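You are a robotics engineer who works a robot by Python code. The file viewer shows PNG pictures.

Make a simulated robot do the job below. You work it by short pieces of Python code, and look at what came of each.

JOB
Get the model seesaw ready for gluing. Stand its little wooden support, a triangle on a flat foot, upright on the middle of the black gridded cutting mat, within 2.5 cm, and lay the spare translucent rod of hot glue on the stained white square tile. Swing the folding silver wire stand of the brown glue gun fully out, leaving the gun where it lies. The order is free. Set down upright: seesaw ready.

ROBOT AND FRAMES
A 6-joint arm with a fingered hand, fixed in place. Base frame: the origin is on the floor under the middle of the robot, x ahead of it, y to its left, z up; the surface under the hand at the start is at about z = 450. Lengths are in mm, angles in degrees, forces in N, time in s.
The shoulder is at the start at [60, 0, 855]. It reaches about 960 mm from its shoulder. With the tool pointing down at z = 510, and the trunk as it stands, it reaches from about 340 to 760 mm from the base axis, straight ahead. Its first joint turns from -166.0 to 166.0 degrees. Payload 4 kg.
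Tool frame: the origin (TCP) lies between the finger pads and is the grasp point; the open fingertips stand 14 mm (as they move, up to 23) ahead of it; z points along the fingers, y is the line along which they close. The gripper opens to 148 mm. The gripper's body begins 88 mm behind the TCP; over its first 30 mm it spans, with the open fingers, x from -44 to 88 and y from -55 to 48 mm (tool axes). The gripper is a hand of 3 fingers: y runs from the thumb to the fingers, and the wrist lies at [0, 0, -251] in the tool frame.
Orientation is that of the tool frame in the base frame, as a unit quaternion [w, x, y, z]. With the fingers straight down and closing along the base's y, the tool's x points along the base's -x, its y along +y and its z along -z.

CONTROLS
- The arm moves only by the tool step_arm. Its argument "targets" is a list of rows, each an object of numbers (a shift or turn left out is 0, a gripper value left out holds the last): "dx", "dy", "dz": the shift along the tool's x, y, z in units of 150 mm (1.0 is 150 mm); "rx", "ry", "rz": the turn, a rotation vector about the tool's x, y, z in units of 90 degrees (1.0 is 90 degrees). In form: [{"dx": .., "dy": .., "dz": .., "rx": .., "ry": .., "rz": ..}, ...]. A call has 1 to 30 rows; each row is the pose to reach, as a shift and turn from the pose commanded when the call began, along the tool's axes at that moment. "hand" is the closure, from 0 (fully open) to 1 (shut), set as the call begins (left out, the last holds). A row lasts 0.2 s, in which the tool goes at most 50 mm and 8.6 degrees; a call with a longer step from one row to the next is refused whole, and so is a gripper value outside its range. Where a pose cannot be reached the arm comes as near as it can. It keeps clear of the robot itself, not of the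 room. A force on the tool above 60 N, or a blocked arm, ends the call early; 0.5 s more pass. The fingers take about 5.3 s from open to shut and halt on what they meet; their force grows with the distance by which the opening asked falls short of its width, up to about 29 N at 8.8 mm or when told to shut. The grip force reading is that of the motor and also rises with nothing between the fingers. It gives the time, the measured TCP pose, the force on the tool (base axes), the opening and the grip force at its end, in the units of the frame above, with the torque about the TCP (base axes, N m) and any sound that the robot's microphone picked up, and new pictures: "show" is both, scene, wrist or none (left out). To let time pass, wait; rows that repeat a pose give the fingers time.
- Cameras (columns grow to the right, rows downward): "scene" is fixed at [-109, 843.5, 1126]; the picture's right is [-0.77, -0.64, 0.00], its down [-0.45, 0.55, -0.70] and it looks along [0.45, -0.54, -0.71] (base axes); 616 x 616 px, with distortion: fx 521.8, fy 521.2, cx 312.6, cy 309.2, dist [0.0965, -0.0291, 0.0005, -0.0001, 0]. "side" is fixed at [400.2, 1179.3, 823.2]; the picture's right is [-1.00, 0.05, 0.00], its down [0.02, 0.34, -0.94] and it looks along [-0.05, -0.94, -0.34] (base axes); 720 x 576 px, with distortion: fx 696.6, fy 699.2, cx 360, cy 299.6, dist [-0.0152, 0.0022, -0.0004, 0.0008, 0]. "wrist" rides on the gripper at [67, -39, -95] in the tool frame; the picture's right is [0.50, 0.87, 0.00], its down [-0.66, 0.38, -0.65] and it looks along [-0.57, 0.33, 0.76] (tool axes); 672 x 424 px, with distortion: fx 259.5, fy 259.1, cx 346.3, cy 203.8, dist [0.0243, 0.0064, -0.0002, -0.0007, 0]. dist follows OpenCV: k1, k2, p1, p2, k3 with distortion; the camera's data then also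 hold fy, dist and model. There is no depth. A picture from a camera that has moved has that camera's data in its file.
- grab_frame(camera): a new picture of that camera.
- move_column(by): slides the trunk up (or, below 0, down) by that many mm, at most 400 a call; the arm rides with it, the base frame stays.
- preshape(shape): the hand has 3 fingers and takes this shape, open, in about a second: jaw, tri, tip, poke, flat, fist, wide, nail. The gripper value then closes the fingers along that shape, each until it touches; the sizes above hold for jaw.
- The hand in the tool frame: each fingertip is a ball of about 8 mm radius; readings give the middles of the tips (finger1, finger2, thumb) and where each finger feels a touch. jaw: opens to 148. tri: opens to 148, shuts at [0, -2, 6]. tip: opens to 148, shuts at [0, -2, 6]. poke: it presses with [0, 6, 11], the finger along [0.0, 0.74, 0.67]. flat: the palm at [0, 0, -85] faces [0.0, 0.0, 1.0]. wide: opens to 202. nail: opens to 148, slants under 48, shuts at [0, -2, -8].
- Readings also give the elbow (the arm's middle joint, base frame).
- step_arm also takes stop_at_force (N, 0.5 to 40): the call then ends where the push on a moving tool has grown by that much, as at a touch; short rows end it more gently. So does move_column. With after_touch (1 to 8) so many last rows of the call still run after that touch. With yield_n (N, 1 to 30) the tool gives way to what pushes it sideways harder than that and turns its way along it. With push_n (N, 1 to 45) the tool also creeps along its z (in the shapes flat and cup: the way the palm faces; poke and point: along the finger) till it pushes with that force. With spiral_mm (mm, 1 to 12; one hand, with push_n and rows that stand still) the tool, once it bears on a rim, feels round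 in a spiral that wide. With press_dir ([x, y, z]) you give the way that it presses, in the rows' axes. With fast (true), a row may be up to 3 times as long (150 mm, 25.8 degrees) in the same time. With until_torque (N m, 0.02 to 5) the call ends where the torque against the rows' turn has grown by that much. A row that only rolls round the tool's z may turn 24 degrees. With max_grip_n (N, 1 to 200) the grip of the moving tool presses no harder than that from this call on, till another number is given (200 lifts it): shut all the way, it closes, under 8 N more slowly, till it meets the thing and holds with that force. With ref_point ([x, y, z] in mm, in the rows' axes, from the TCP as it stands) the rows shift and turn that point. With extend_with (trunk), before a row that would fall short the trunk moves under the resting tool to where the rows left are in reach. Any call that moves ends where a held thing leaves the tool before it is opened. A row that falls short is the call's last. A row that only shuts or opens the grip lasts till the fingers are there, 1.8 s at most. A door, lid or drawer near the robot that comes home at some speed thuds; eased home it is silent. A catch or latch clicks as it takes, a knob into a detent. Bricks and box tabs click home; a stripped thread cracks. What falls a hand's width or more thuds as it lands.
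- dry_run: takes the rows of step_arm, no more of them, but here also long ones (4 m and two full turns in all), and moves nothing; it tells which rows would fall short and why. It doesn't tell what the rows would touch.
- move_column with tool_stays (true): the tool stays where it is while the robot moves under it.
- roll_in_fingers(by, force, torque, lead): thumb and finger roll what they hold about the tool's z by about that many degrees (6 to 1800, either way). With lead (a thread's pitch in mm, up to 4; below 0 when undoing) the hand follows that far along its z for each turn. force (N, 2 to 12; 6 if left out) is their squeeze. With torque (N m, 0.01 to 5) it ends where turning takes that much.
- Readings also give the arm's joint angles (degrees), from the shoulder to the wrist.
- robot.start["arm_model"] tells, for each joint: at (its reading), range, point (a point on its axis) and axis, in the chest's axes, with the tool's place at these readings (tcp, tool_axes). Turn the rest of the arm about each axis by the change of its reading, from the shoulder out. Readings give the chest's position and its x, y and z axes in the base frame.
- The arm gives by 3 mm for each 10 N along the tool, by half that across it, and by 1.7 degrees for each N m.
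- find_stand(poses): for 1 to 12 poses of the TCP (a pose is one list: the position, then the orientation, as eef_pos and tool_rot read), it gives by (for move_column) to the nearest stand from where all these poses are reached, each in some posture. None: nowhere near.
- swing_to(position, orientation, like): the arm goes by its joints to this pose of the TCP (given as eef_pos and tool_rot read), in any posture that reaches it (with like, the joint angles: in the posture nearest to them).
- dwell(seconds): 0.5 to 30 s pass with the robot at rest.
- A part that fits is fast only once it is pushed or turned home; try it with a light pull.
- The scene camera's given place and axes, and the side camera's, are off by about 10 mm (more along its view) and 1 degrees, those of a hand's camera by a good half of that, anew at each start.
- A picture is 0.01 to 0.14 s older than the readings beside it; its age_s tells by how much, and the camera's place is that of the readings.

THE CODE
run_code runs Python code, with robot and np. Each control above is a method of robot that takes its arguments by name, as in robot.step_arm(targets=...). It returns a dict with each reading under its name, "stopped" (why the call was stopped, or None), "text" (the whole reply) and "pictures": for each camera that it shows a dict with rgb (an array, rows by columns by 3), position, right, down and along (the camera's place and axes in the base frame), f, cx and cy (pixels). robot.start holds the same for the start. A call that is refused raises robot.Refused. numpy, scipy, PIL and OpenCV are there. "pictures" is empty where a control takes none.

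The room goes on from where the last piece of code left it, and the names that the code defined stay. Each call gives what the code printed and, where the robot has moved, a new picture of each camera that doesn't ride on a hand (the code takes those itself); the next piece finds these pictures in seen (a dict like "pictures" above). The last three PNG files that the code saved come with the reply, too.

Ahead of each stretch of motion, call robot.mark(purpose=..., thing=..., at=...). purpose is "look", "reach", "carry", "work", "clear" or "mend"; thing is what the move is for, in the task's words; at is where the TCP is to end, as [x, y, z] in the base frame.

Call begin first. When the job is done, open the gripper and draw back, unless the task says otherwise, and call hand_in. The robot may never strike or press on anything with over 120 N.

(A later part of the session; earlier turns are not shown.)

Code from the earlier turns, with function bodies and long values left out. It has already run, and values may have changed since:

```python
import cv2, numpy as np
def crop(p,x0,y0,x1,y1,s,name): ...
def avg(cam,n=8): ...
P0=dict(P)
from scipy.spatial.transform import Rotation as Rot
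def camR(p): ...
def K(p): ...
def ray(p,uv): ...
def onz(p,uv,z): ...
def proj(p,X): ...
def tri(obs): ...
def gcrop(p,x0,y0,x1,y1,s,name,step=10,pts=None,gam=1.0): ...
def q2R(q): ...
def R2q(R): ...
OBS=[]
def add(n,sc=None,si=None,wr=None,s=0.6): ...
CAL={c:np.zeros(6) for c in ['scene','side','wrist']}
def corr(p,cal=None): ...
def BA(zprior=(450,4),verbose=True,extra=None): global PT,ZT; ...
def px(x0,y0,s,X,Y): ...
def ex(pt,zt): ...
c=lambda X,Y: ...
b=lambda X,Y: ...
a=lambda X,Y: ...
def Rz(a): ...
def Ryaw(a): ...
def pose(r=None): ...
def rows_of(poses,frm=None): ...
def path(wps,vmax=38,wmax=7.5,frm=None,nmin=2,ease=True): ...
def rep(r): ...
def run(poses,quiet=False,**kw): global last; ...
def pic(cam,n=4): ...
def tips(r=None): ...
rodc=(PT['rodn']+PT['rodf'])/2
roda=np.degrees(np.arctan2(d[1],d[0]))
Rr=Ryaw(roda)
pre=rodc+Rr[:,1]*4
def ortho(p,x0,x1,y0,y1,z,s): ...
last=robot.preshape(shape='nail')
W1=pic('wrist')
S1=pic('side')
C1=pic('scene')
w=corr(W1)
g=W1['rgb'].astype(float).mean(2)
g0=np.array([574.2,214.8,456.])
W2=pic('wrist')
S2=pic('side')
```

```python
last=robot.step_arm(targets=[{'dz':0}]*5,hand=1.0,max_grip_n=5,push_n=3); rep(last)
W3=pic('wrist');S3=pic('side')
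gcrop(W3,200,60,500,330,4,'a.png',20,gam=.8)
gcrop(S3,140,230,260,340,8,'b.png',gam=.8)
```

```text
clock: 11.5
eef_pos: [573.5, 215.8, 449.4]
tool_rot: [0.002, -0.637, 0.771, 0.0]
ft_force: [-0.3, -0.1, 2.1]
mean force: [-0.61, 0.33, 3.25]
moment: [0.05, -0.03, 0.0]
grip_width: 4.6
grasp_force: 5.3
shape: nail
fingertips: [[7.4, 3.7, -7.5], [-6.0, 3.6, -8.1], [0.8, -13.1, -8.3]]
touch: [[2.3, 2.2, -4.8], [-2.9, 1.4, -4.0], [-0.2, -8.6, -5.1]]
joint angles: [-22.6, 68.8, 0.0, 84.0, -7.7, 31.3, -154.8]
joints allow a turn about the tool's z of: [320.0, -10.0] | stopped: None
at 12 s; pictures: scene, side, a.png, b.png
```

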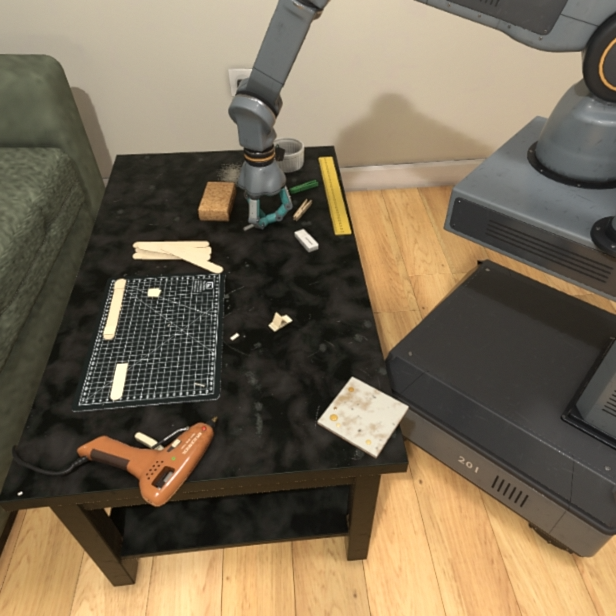

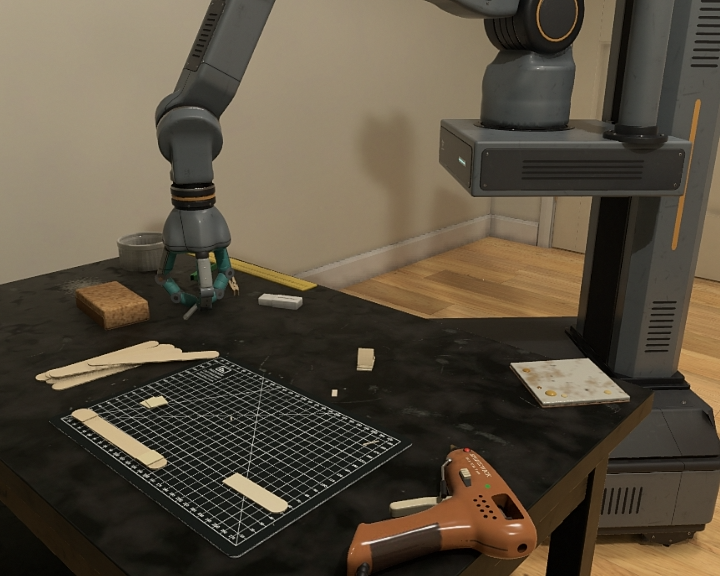

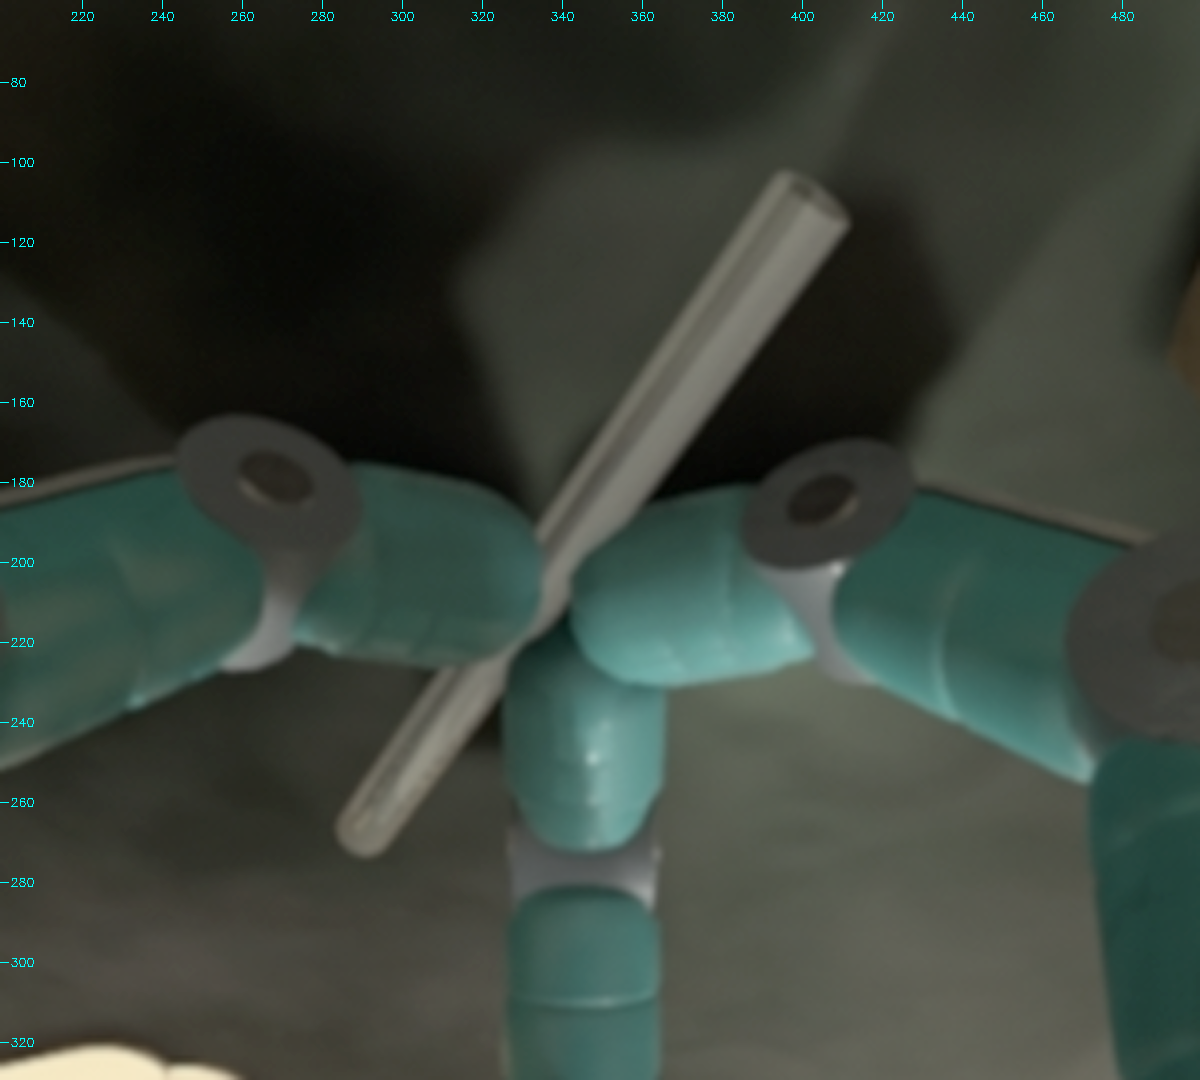

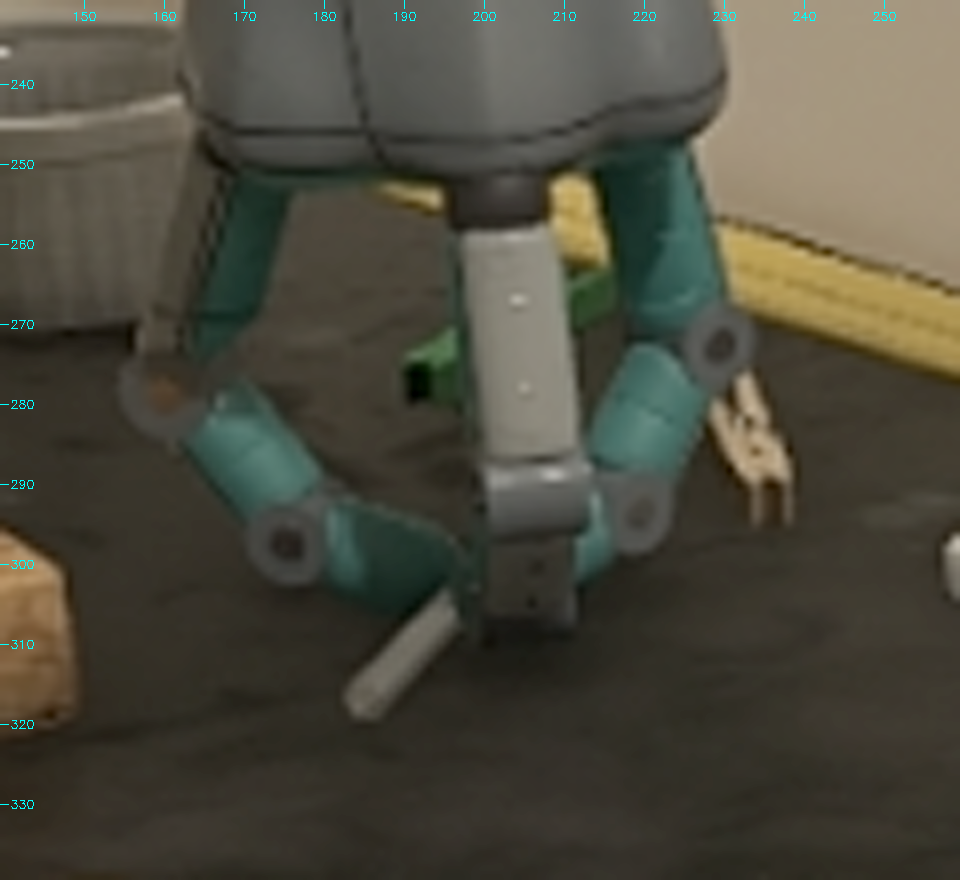

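```python
Rt=Ryaw(68); tl=np.array([115.,473.,455.])+Rt[:,1]*4.5
robot.mark(purpose='carry',thing='spare translucent rod of hot glue',at=tl.tolist())
p,R=pose()
run([(p+[0,0,z],R) for z in (5,13,21,29,37)])
W4=pic('wrist');S4=pic('side')
gcrop(W4,200,60,500,330,4,'a.png',20,gam=.8)
gcrop(S4,140,220,260,330,8,'b.png',gam=.8)
```

```text
clock: 13.0
eef_pos: [573.7, 215.2, 485.7]
tool_rot: [0.002, -0.637, 0.771, 0.0]
ft_force: [-0.1, 0.1, -0.1]
moment: [0.0, 0.05, 0.0]
grip_width: 4.5
grasp_force: 4.6
shape: nail
fingertips: [[7.4, 3.7, -7.5], [-7.2, 4.0, -7.7], [0.8, -13.1, -8.3]]
touch: [[3.3, 0.8, -3.2], [-1.9, 2.5, -4.3], [-0.3, -8.1, -4.5]]
joint angles: [-22.6, 64.3, 0.0, 86.5, -8.3, 33.6, -155.4]
joints allow a turn about the tool's z of: [320.0, -10.0] | stopped: None
at 13 s; pictures: scene, side, a.png, b.png
```

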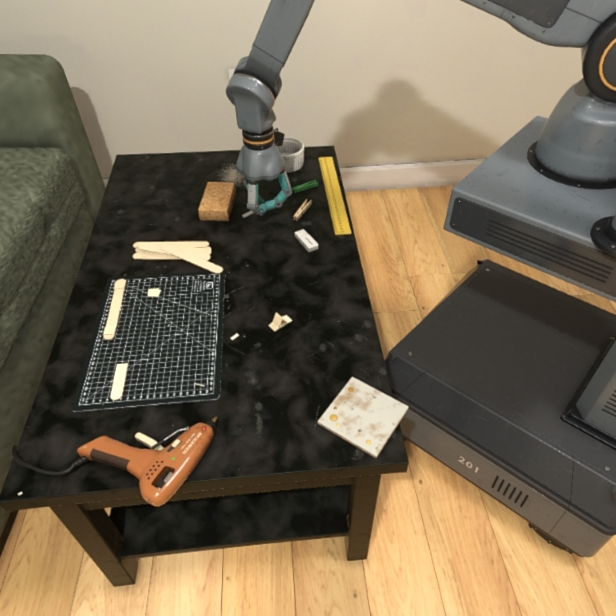

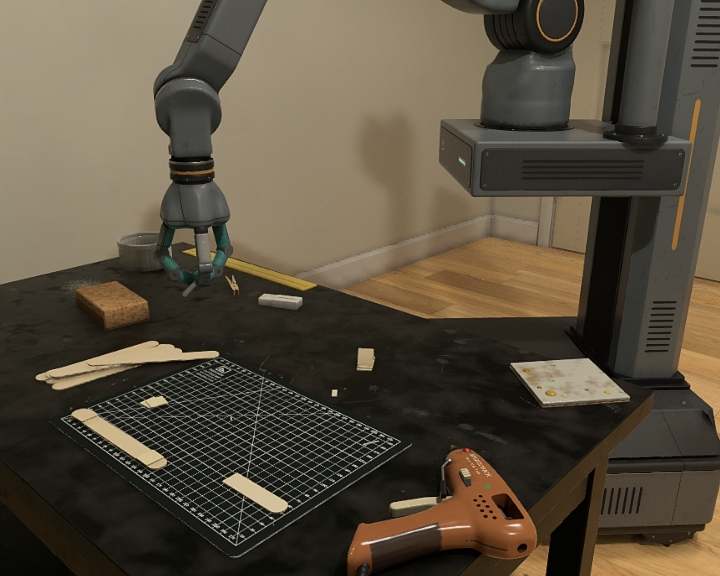

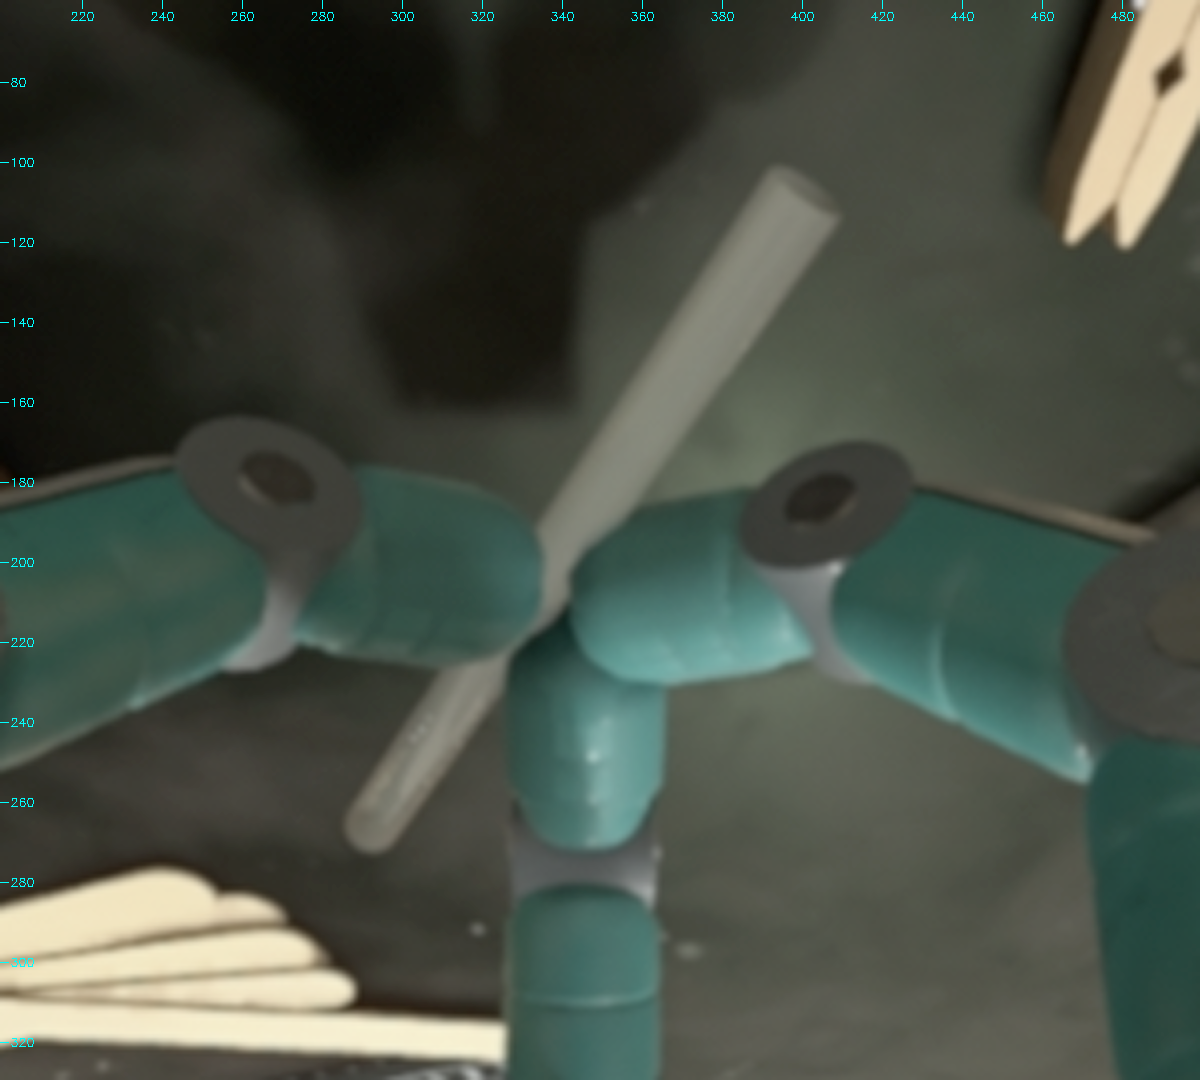

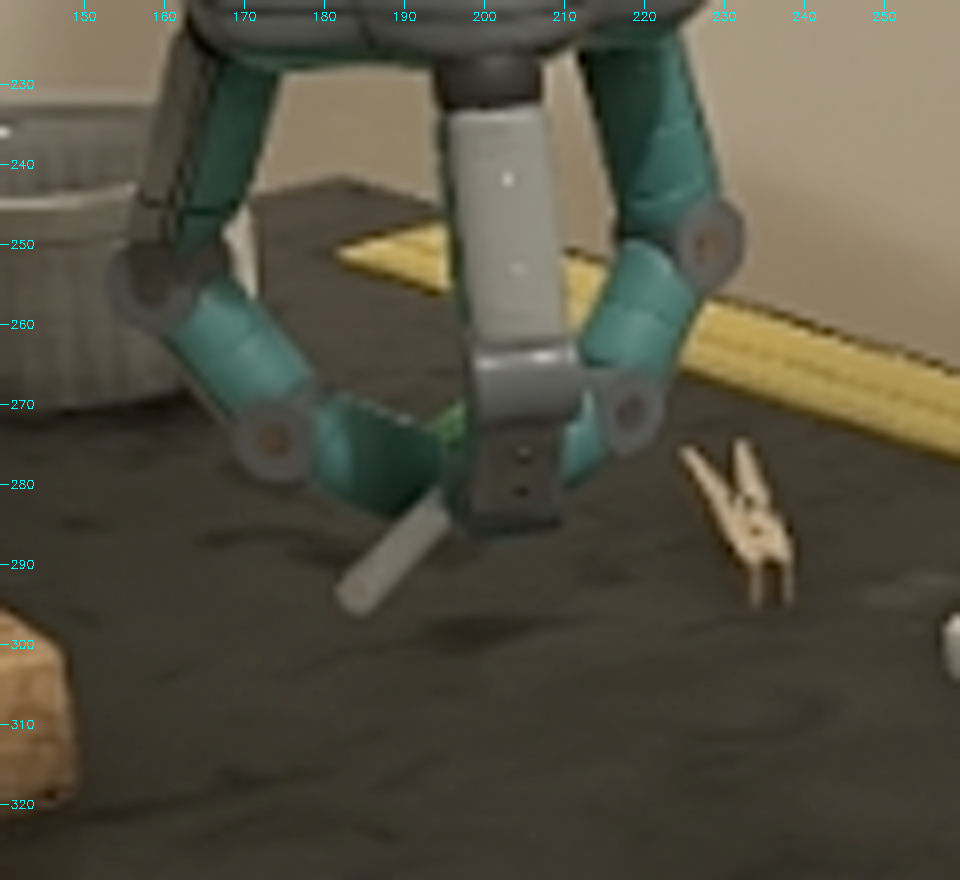

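```python
run(path([([500,262,503],Ryaw(77.5)),(tl+[45,-20,40],Ryaw(68.5)),(tl+[0,0,9],Rt)],vmax=32))
W5=pic('wrist');S5=pic('side');C5=pic('scene')
gcrop(W5,150,30,550,330,3,'a.png',20,gam=.9)
gcrop(S5,490,290,660,420,6,'b.png',gam=.8)
```

```text
clock: 17.3
eef_pos: [108.5, 472.8, 464.7]
tool_rot: [-0.002, -0.56, 0.829, 0.0]
ft_force: [-0.3, 0.3, -0.2]
moment: [-0.01, 0.03, 0.05]
grip_width: 4.4
grasp_force: 5.1
shape: nail
fingertips: [[7.4, 3.7, -7.5], [-7.2, 4.0, -7.7], [0.8, -13.1, -8.3]]
touch: [[2.7, 0.6, -2.6], [-2.4, 2.6, -3.9], [-0.6, -7.8, -5.0]]
joint angles: [-83.9, 61.3, 0.0, 104.4, -3.3, 16.6, -79.2]
joints allow a turn about the tool's z of: [250.0, -90.0] | stopped: None
at 17 s; pictures: scene, side, a.png, b.png
```

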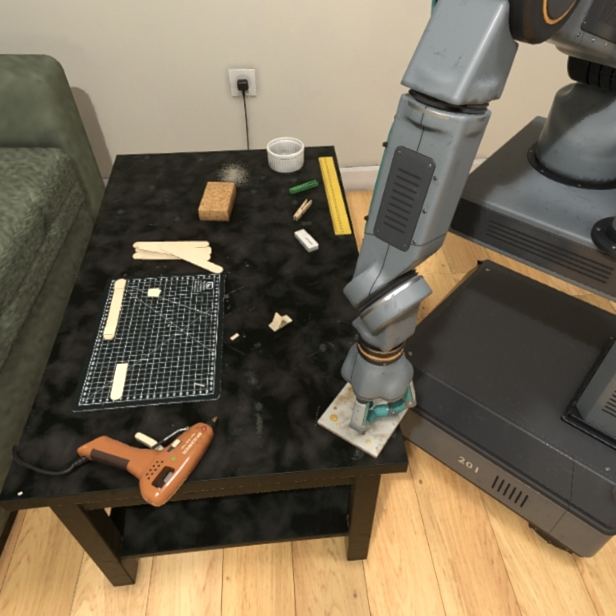

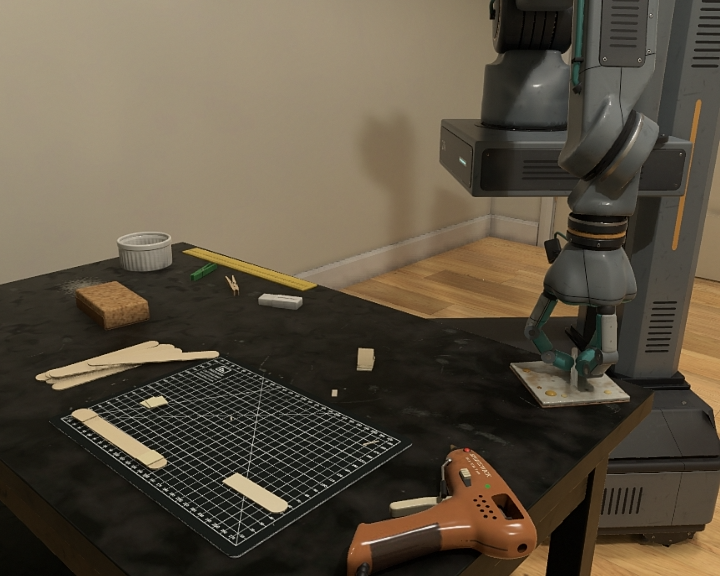

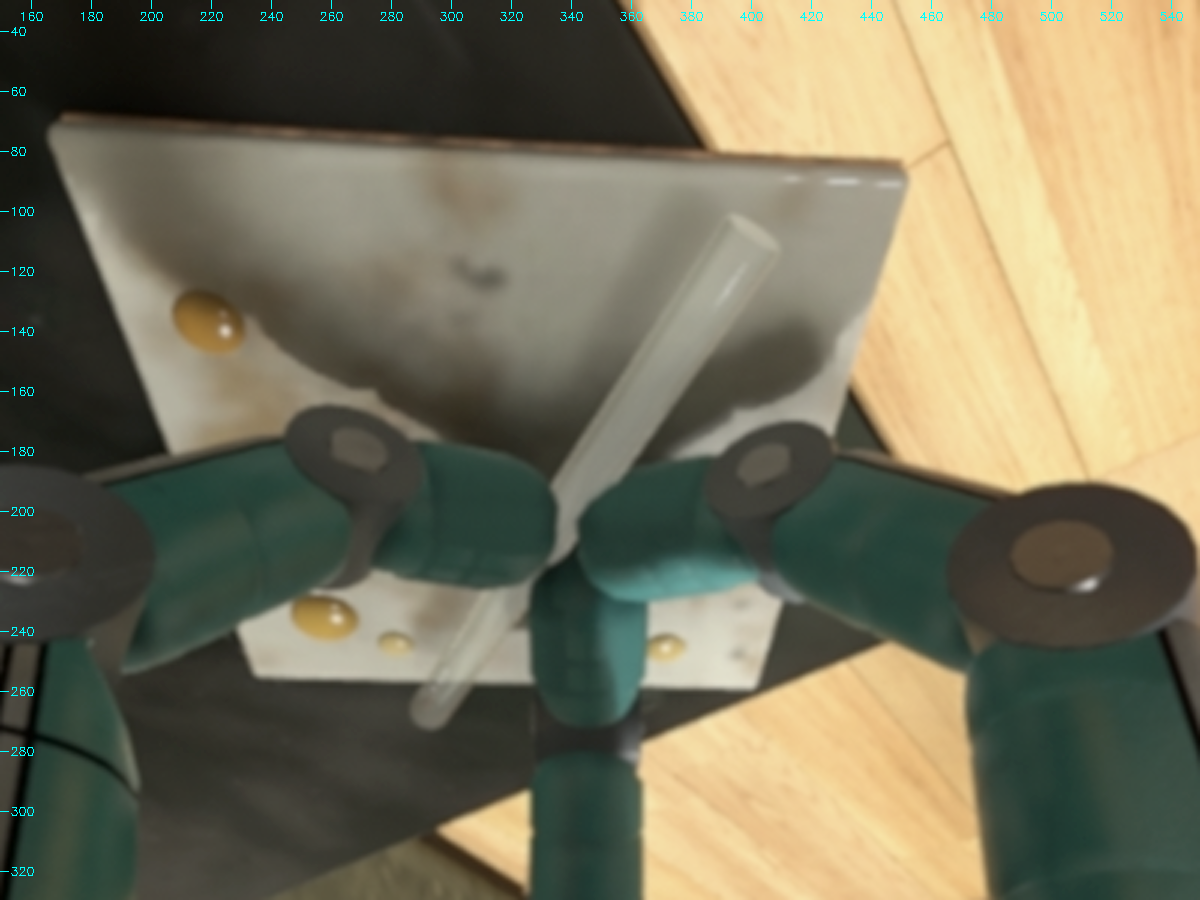

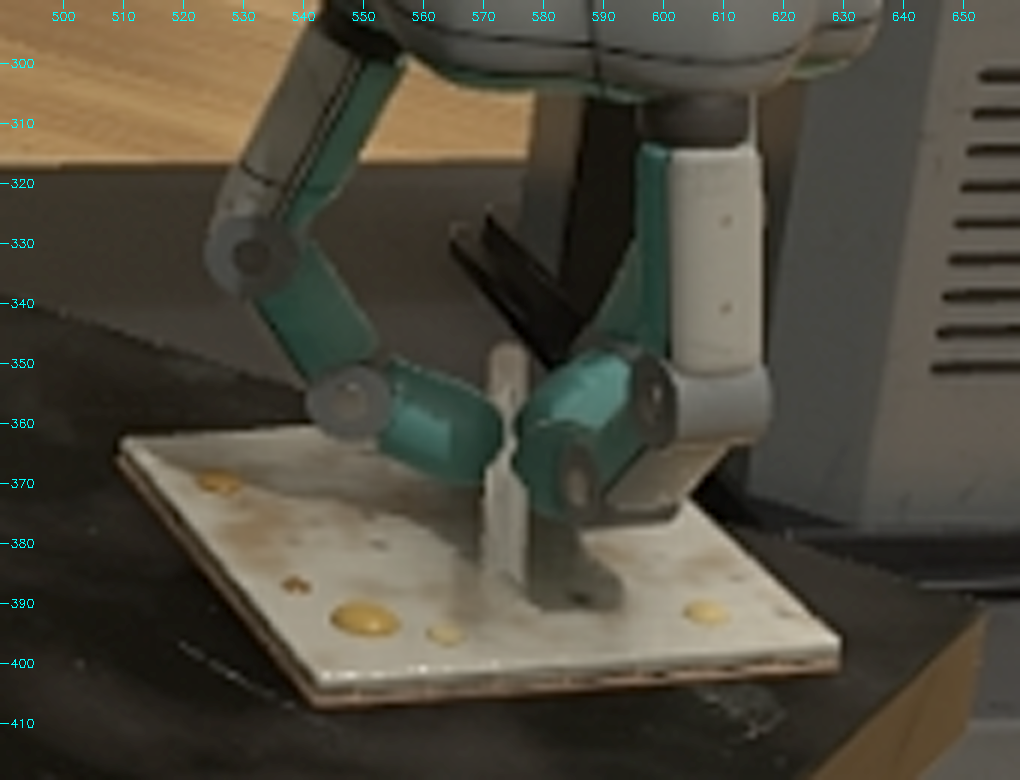

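```python
a=lambda X,Y:np.array(px(150,30,3,X,Y))
w=corr(W5)
for n,uv in [('t1',a(46,128)),('t2',a(909,172)),('t3',a(757,690)),('t4',a(253,677)),('tblob',a(209,321))]:
    print(n,onz(w,uv,454.7),PT[n]); OBS.append((n,W5,uv,1.2))
print(onz(w,a(756,233),468),onz(w,a(428,714),468))
OBS.append(('rodf',W1,np.array([389.5,72.]),1.)); OBS.append(('rodf',W2,np.array(px(200,60,4,813,204)),1.2)); OBS.append(('rodn',W2,np.array(px(200,60,4,358,836)),1.2))
BA(zprior=(449.3,.5),extra=ex,verbose=False); print(CAL,ZT)
for n in ['A','B','C','D','t1','t2','t3','t4','rodn','rodf','red','green']: print(n,PT[n])
w=corr(W5);print(onz(w,a(756,233),468),onz(w,a(428,714),468))
print(proj(w,tips()))
```

```text
t1 [176.3  431.93 454.7 ] [176.97 429.63 454.5 ]
t2 [ 77.01 422.07 454.7 ] [ 78.12 418.97 453.83]
t3 [ 66.79 521.51 454.7 ] [ 68.69 518.38 454.03]
t4 [167.13 531.19 454.7 ] [167.49 529.13 454.9 ]
tblob [162.56 453.59 454.7 ] [163.31 450.73 455.04]
[ 96.47 427.04 468.  ] [130.94 519.91 468.  ]
{'scene': array([-11.04,   4.02,  -4.62,   0.12,   0.61,   0.21]), 'side': array([ 3.95,  8.77, 14.25,  0.17, -0.23,  0.37]), 'wrist': array([ 2.56, -4.91,  6.25,  0.31,  0.03,  0.25])} 449.0914339681244
A [663.14 536.77 451.78]
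B [522.6  394.48 451.02]
C [323.64 591.82 451.54]
D [464.29 734.2  451.99]
t1 [175.51 430.15 454.7 ]
t2 [ 76.84 420.06 454.81]
t3 [ 66.77 519.03 454.92]
t4 [166.05 529.38 454.97]
rodn [587.65 264.07 452.23]
rodf [569.92 164.95 452.57]
red [272.69 650.9  478.15]
green [267.57 708.33 481.03]
[ 96.15 425.02 468.  ] [130.24 518.   468.  ]
[[359.78 209.86]
 [342.96 231.22]
 [316.11 206.14]]
at 17 s; pictures: none, as the robot has not moved
```

```python
p,R=pose()
q=p+[1.2,1.8,0]
run([(np.array([q[0],q[1],z]),R) for z in (460.5,458,457,456,455.2,454.4,453.6,452.8)],stop_at_force=1.8)
W6=pic('wrist');S6=pic('side')
gcrop(W6,150,30,550,330,3,'a.png',20,gam=.9)
gcrop(S6,490,290,660,420,6,'b.png',gam=.8)
```

```text
clock: 18.9
eef_pos: [110.3, 474.8, 456.6]
tool_rot: [-0.003, -0.56, 0.829, 0.0]
ft_force: [0.4, 0.0, 0.4]
moment: [0.03, -0.02, -0.02]
grip_width: 4.4
grasp_force: 5.4
shape: nail
fingertips: [[7.4, 3.7, -7.5], [-7.2, 4.0, -7.7], [0.8, -13.1, -8.3]]
touch: [[3.6, 1.2, -2.6], [-1.8, 2.0, -4.1], [-0.3, -7.8, -5.2]]
joint angles: [-83.7, 62.6, 0.0, 103.5, -2.9, 16.1, -79.6]
joints allow a turn about the tool's z of: [250.0, -90.0]
stopped in row 6: the force on the tool changed by as much as was asked; the commanded pose now lies on the row's line, as far along as the tool got | stopped: stopped in row 6: the force on the tool changed by as much as was asked; the commanded pose now lies on the row's line, as far along as the tool got
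at 19 s; pictures: scene, side, a.png, b.png
```

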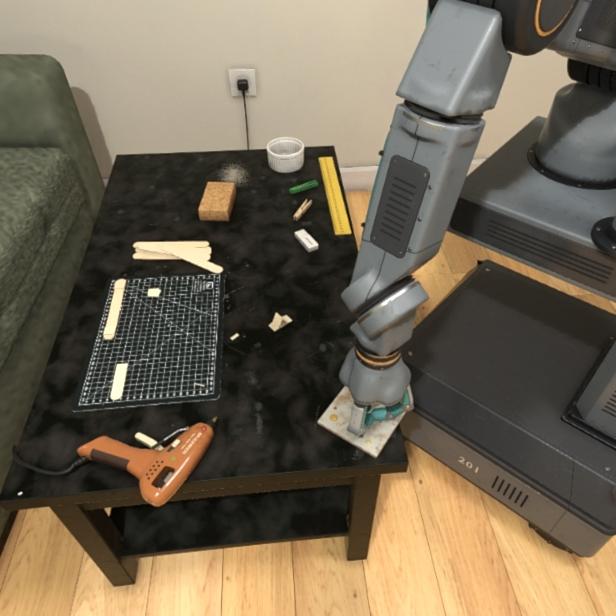

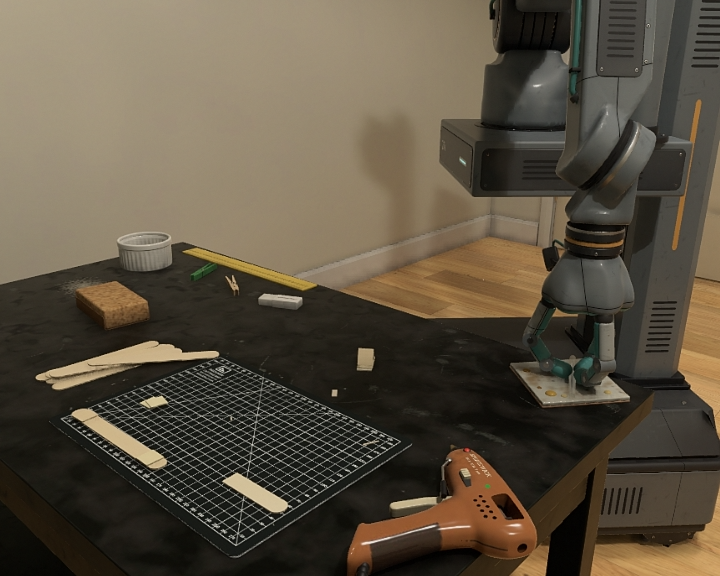

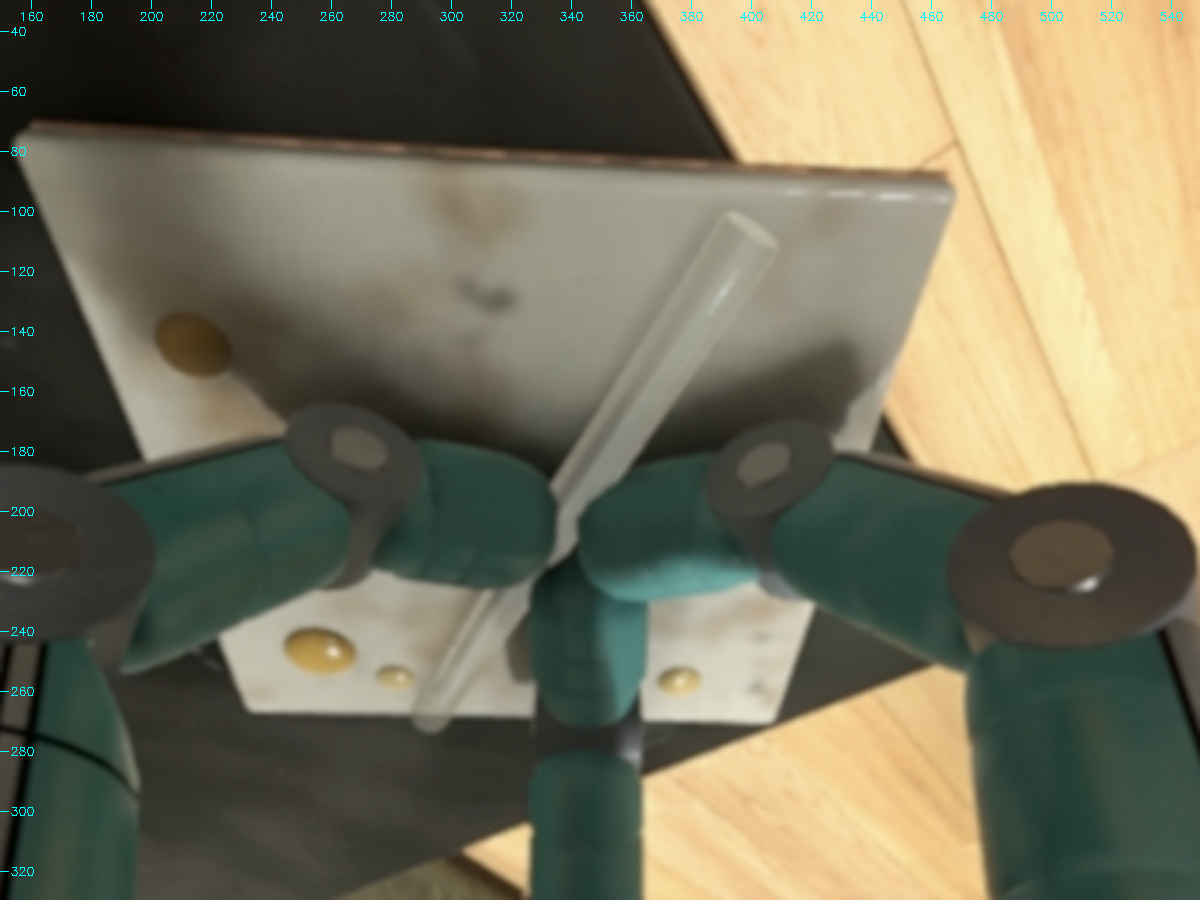

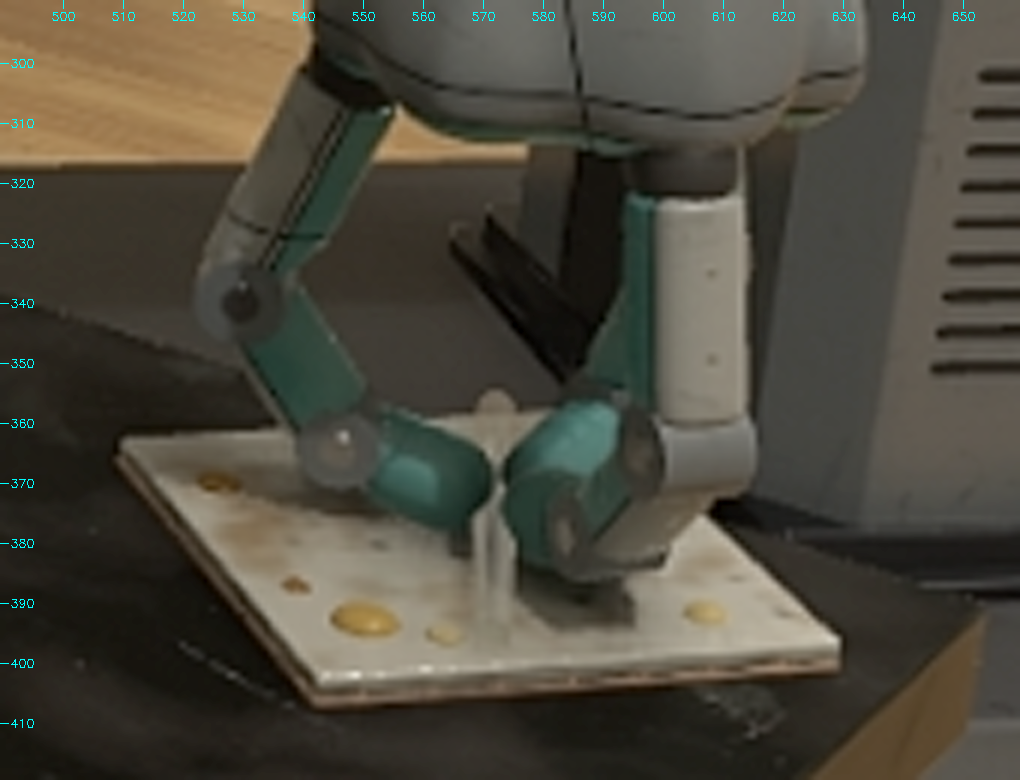

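```python
p,R=pose()
robot.mark(purpose='clear',thing='spare translucent rod of hot glue',at=(p+[0,0,50]).tolist())
last=robot.step_arm(targets=[{'dz':0}],hand=0.85); rep(last)
W7=pic('wrist')
gcrop(W7,150,30,550,330,3,'c.png',20,gam=.9)
run([(p+[0,0,z],R) for z in (5,16,34,50)],hand=0.7)
W7=pic('wrist');S7=pic('side')
gcrop(W7,150,0,550,300,3,'a.png',20,gam=.9)
gcrop(S7,490,290,660,420,6,'b.png',gam=.8)
```

```text
clock: 19.9
eef_pos: [110.4, 474.7, 456.5]
tool_rot: [-0.003, -0.56, 0.829, 0.0]
ft_force: [0.5, 0.3, 1.0]
mean force: [0.16, -0.17, 0.17]
moment: [-0.01, -0.01, 0.0]
grip_width: 21.8
grasp_force: 0.0
shape: nail
fingertips: [[16.1, 9.8, -8.0], [-16.3, 10.0, -8.3], [0.5, -19.0, -7.6]]
joint angles: [-83.7, 62.6, 0.0, 103.5, -2.9, 16.2, -79.6]
joints allow a turn about the tool's z of: [250.0, -90.0] | stopped: None
clock: 21.3
eef_pos: [110.4, 474.9, 506.0]
tool_rot: [-0.003, -0.56, 0.829, 0.0]
ft_force: [0.3, -0.6, 0.1]
moment: [0.0, -0.01, 0.02]
grip_width: 46.4
grasp_force: 0.0
shape: nail
fingertips: [[26.1, 14.8, -8.3], [-26.0, 14.5, -8.5], [-0.4, -29.1, -7.6]]
joint angles: [-83.8, 55.9, 0.0, 106.2, -4.3, 20.8, -80.4]
joints allow a turn about the tool's z of: [250.0, -90.0] | stopped: None
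at 21 s; pictures: scene, side, c.png, a.png, b.png
```

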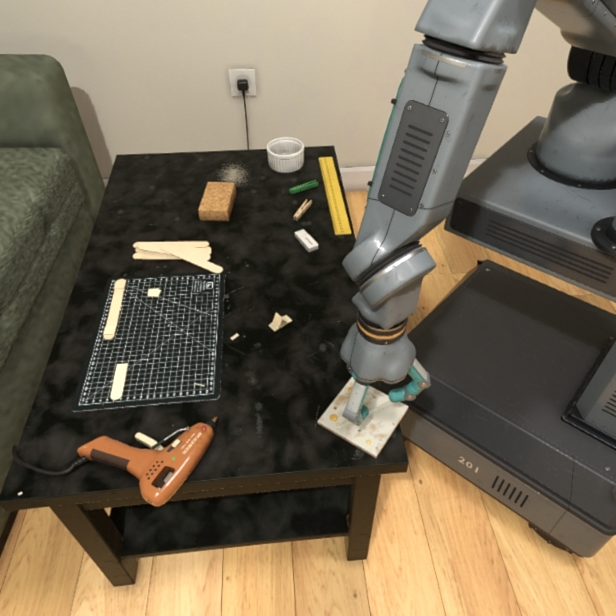

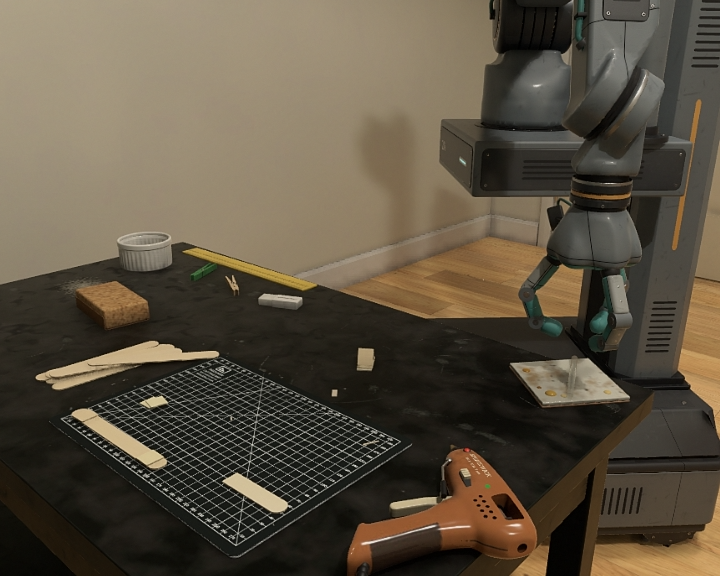

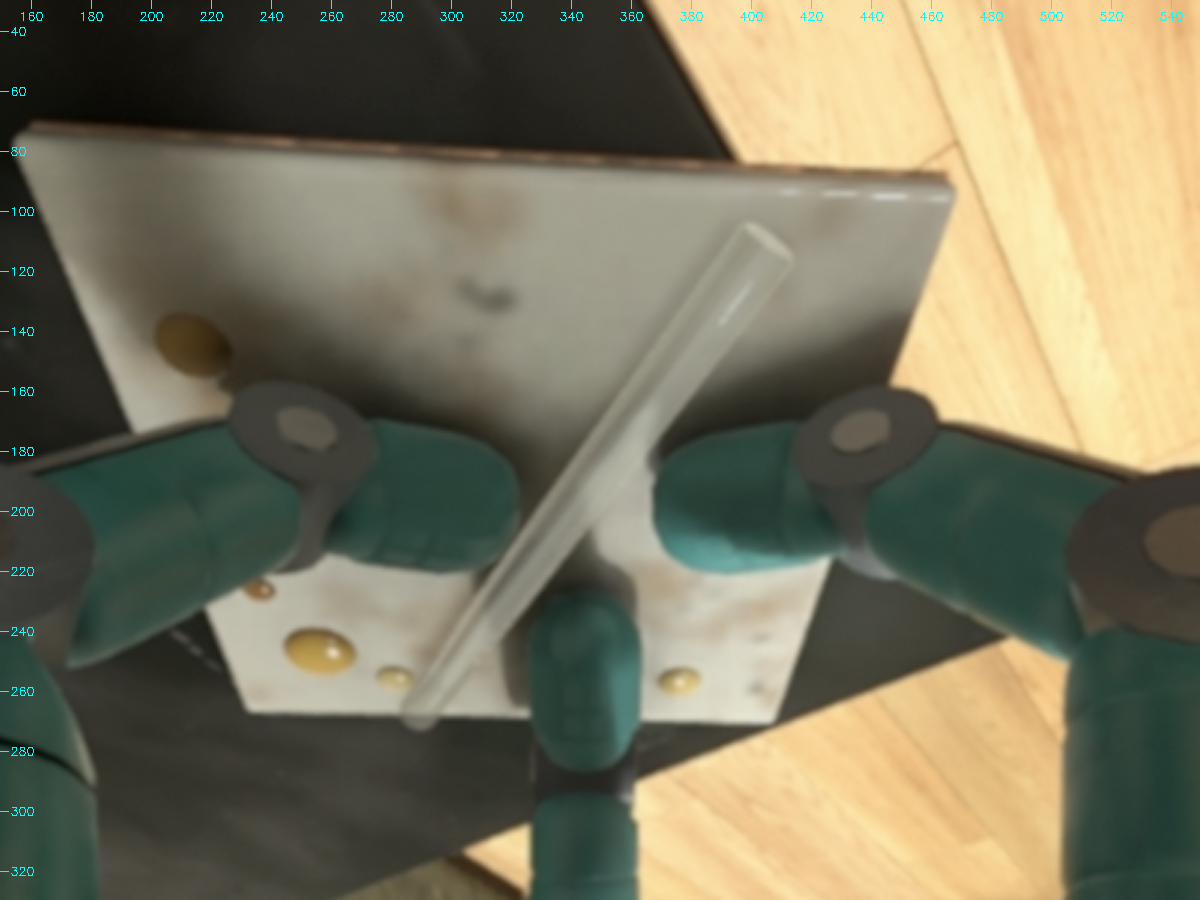

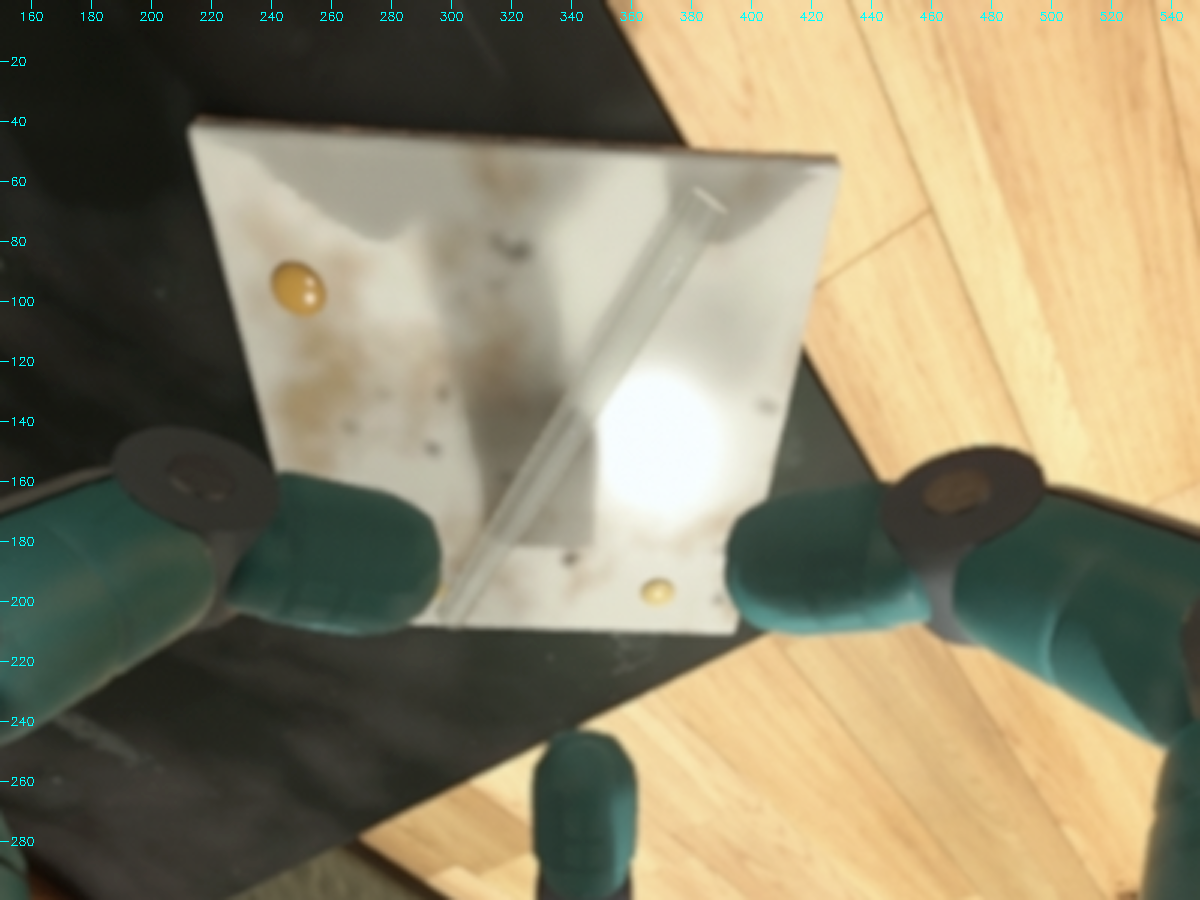

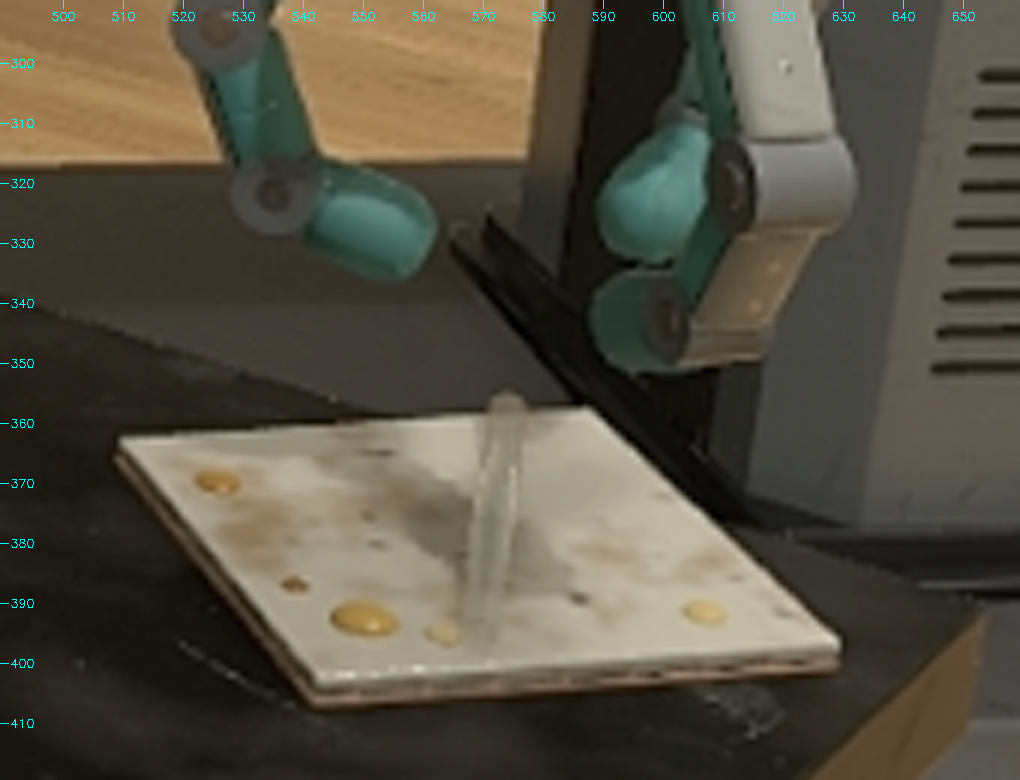

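```python
sc,si,wr=[corr(P0[c]) for c in ['scene','side','wrist']]
a=lambda X,Y:px(220,280,9,X,Y); b=lambda X,Y:px(320,330,9,X,Y); c=lambda X,Y:px(380,45,12,X,Y)
add('s1',a(434,408),b(333,350),c(486,633)); add('s2',a(493,465),b(468,355),c(641,482)); add('s3',a(655,361),b(496,240),c(367,174)); add('s4',a(597,310),None,c(212,346))
add('r1',a(508,287),b(345,160),c(392,572)); add('r2',a(566,338),b(484,168),c(555,400))
BA(zprior=(449.3,.5),extra=ex,verbose=False)
for n in ['s1','s2','s3','s4','r1','r2']: print(n,PT[n])
sup=np.mean([PT[n] for n in ['s1','s2','s3','s4']],0); print(sup)
U=np.array([.5,.866,0]); V=np.array([.866,-.5,0]); G=9.2*V+[0,0,-8]
def Rlean(az,lean): return Rot.from_rotvec(np.radians(lean)*np.array([np.sin(np.radians(az)),-np.cos(np.radians(az)),0])).as_matrix()@Ryaw(az-30)
Rs=Rlean(80.4,13); gs=np.array([sup[0],sup[1],458.5])-Rs@G
matc=np.mean([PT[n] for n in 'ABCD'],0); Rm=Rlean(45.3,13); gm=np.array([matc[0],matc[1],461])-Rm@G
print(gs,gm,matc)
pl=path([(gs+[-50,5,62],Rlean(83,11)),(gs+[0,0,40],Rs)],vmax=34)
print(robot.dry_run(targets=rows_of(pl+[(gs,Rs),(gs+[0,0,40],Rs),(gm+[0,0,40],Rm),(gm,Rm)]))['text'])
robot.mark(purpose='reach',thing='little wooden support',at=gs.tolist())
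run(pl,hand=0.75)
W8=pic('wrist');S8=pic('side');C8=pic('scene')
gcrop(W8,240,60,450,270,5,'a.png',10,gam=.9,pts=proj(corr(W8),[PT[n] for n in ['s1','s2','s3','s4','r1','r2']]+list(tips())))
gcrop(S8,300,270,430,390,8,'b.png',gam=.8,pts=proj(corr(S8),tips()))
gcrop(C8,235,250,335,350,10,'c.png',gam=.8,pts=proj(corr(C8),tips()))
```

```text
s1 [358.3  432.42 451.42]
s2 [340.27 435.63 451.64]
s3 [333.49 396.13 450.25]
s4 [351.52 392.71 451.12]
r1 [355.67 413.31 470.27]
r2 [337.27 416.35 470.22]
[345.9  414.22 451.11]
[347.69 424.83 452.77] [501.08 571.98 455.27] [493.51 564.33 451.6 ]
every row is in reach
fingertips at the last pose, as now bent (base frame): [[472.0, 579.0, 461.0], [521.0, 592.0, 471.0], [509.0, 542.0, 461.0]]
clock: 23.8
eef_pos: [348.4, 424.7, 493.8]
tool_rot: [0.066, -0.425, 0.898, 0.094]
ft_force: [1.1, 0.5, 0.1]
moment: [-0.03, -0.04, 0.03]
grip_width: 35.8
grasp_force: 0.1
shape: nail
fingertips: [[22.8, 12.7, -8.0], [-22.7, 13.0, -7.8], [0.0, -26.7, -7.7]]
joint angles: [-52.9, 57.6, 0.0, 108.7, 69.6, 7.3, -160.1]
joints allow a turn about the tool's z of: [340.0, -20.0] | stopped: None
at 24 s; pictures: scene, side, a.png, b.png, c.png
```

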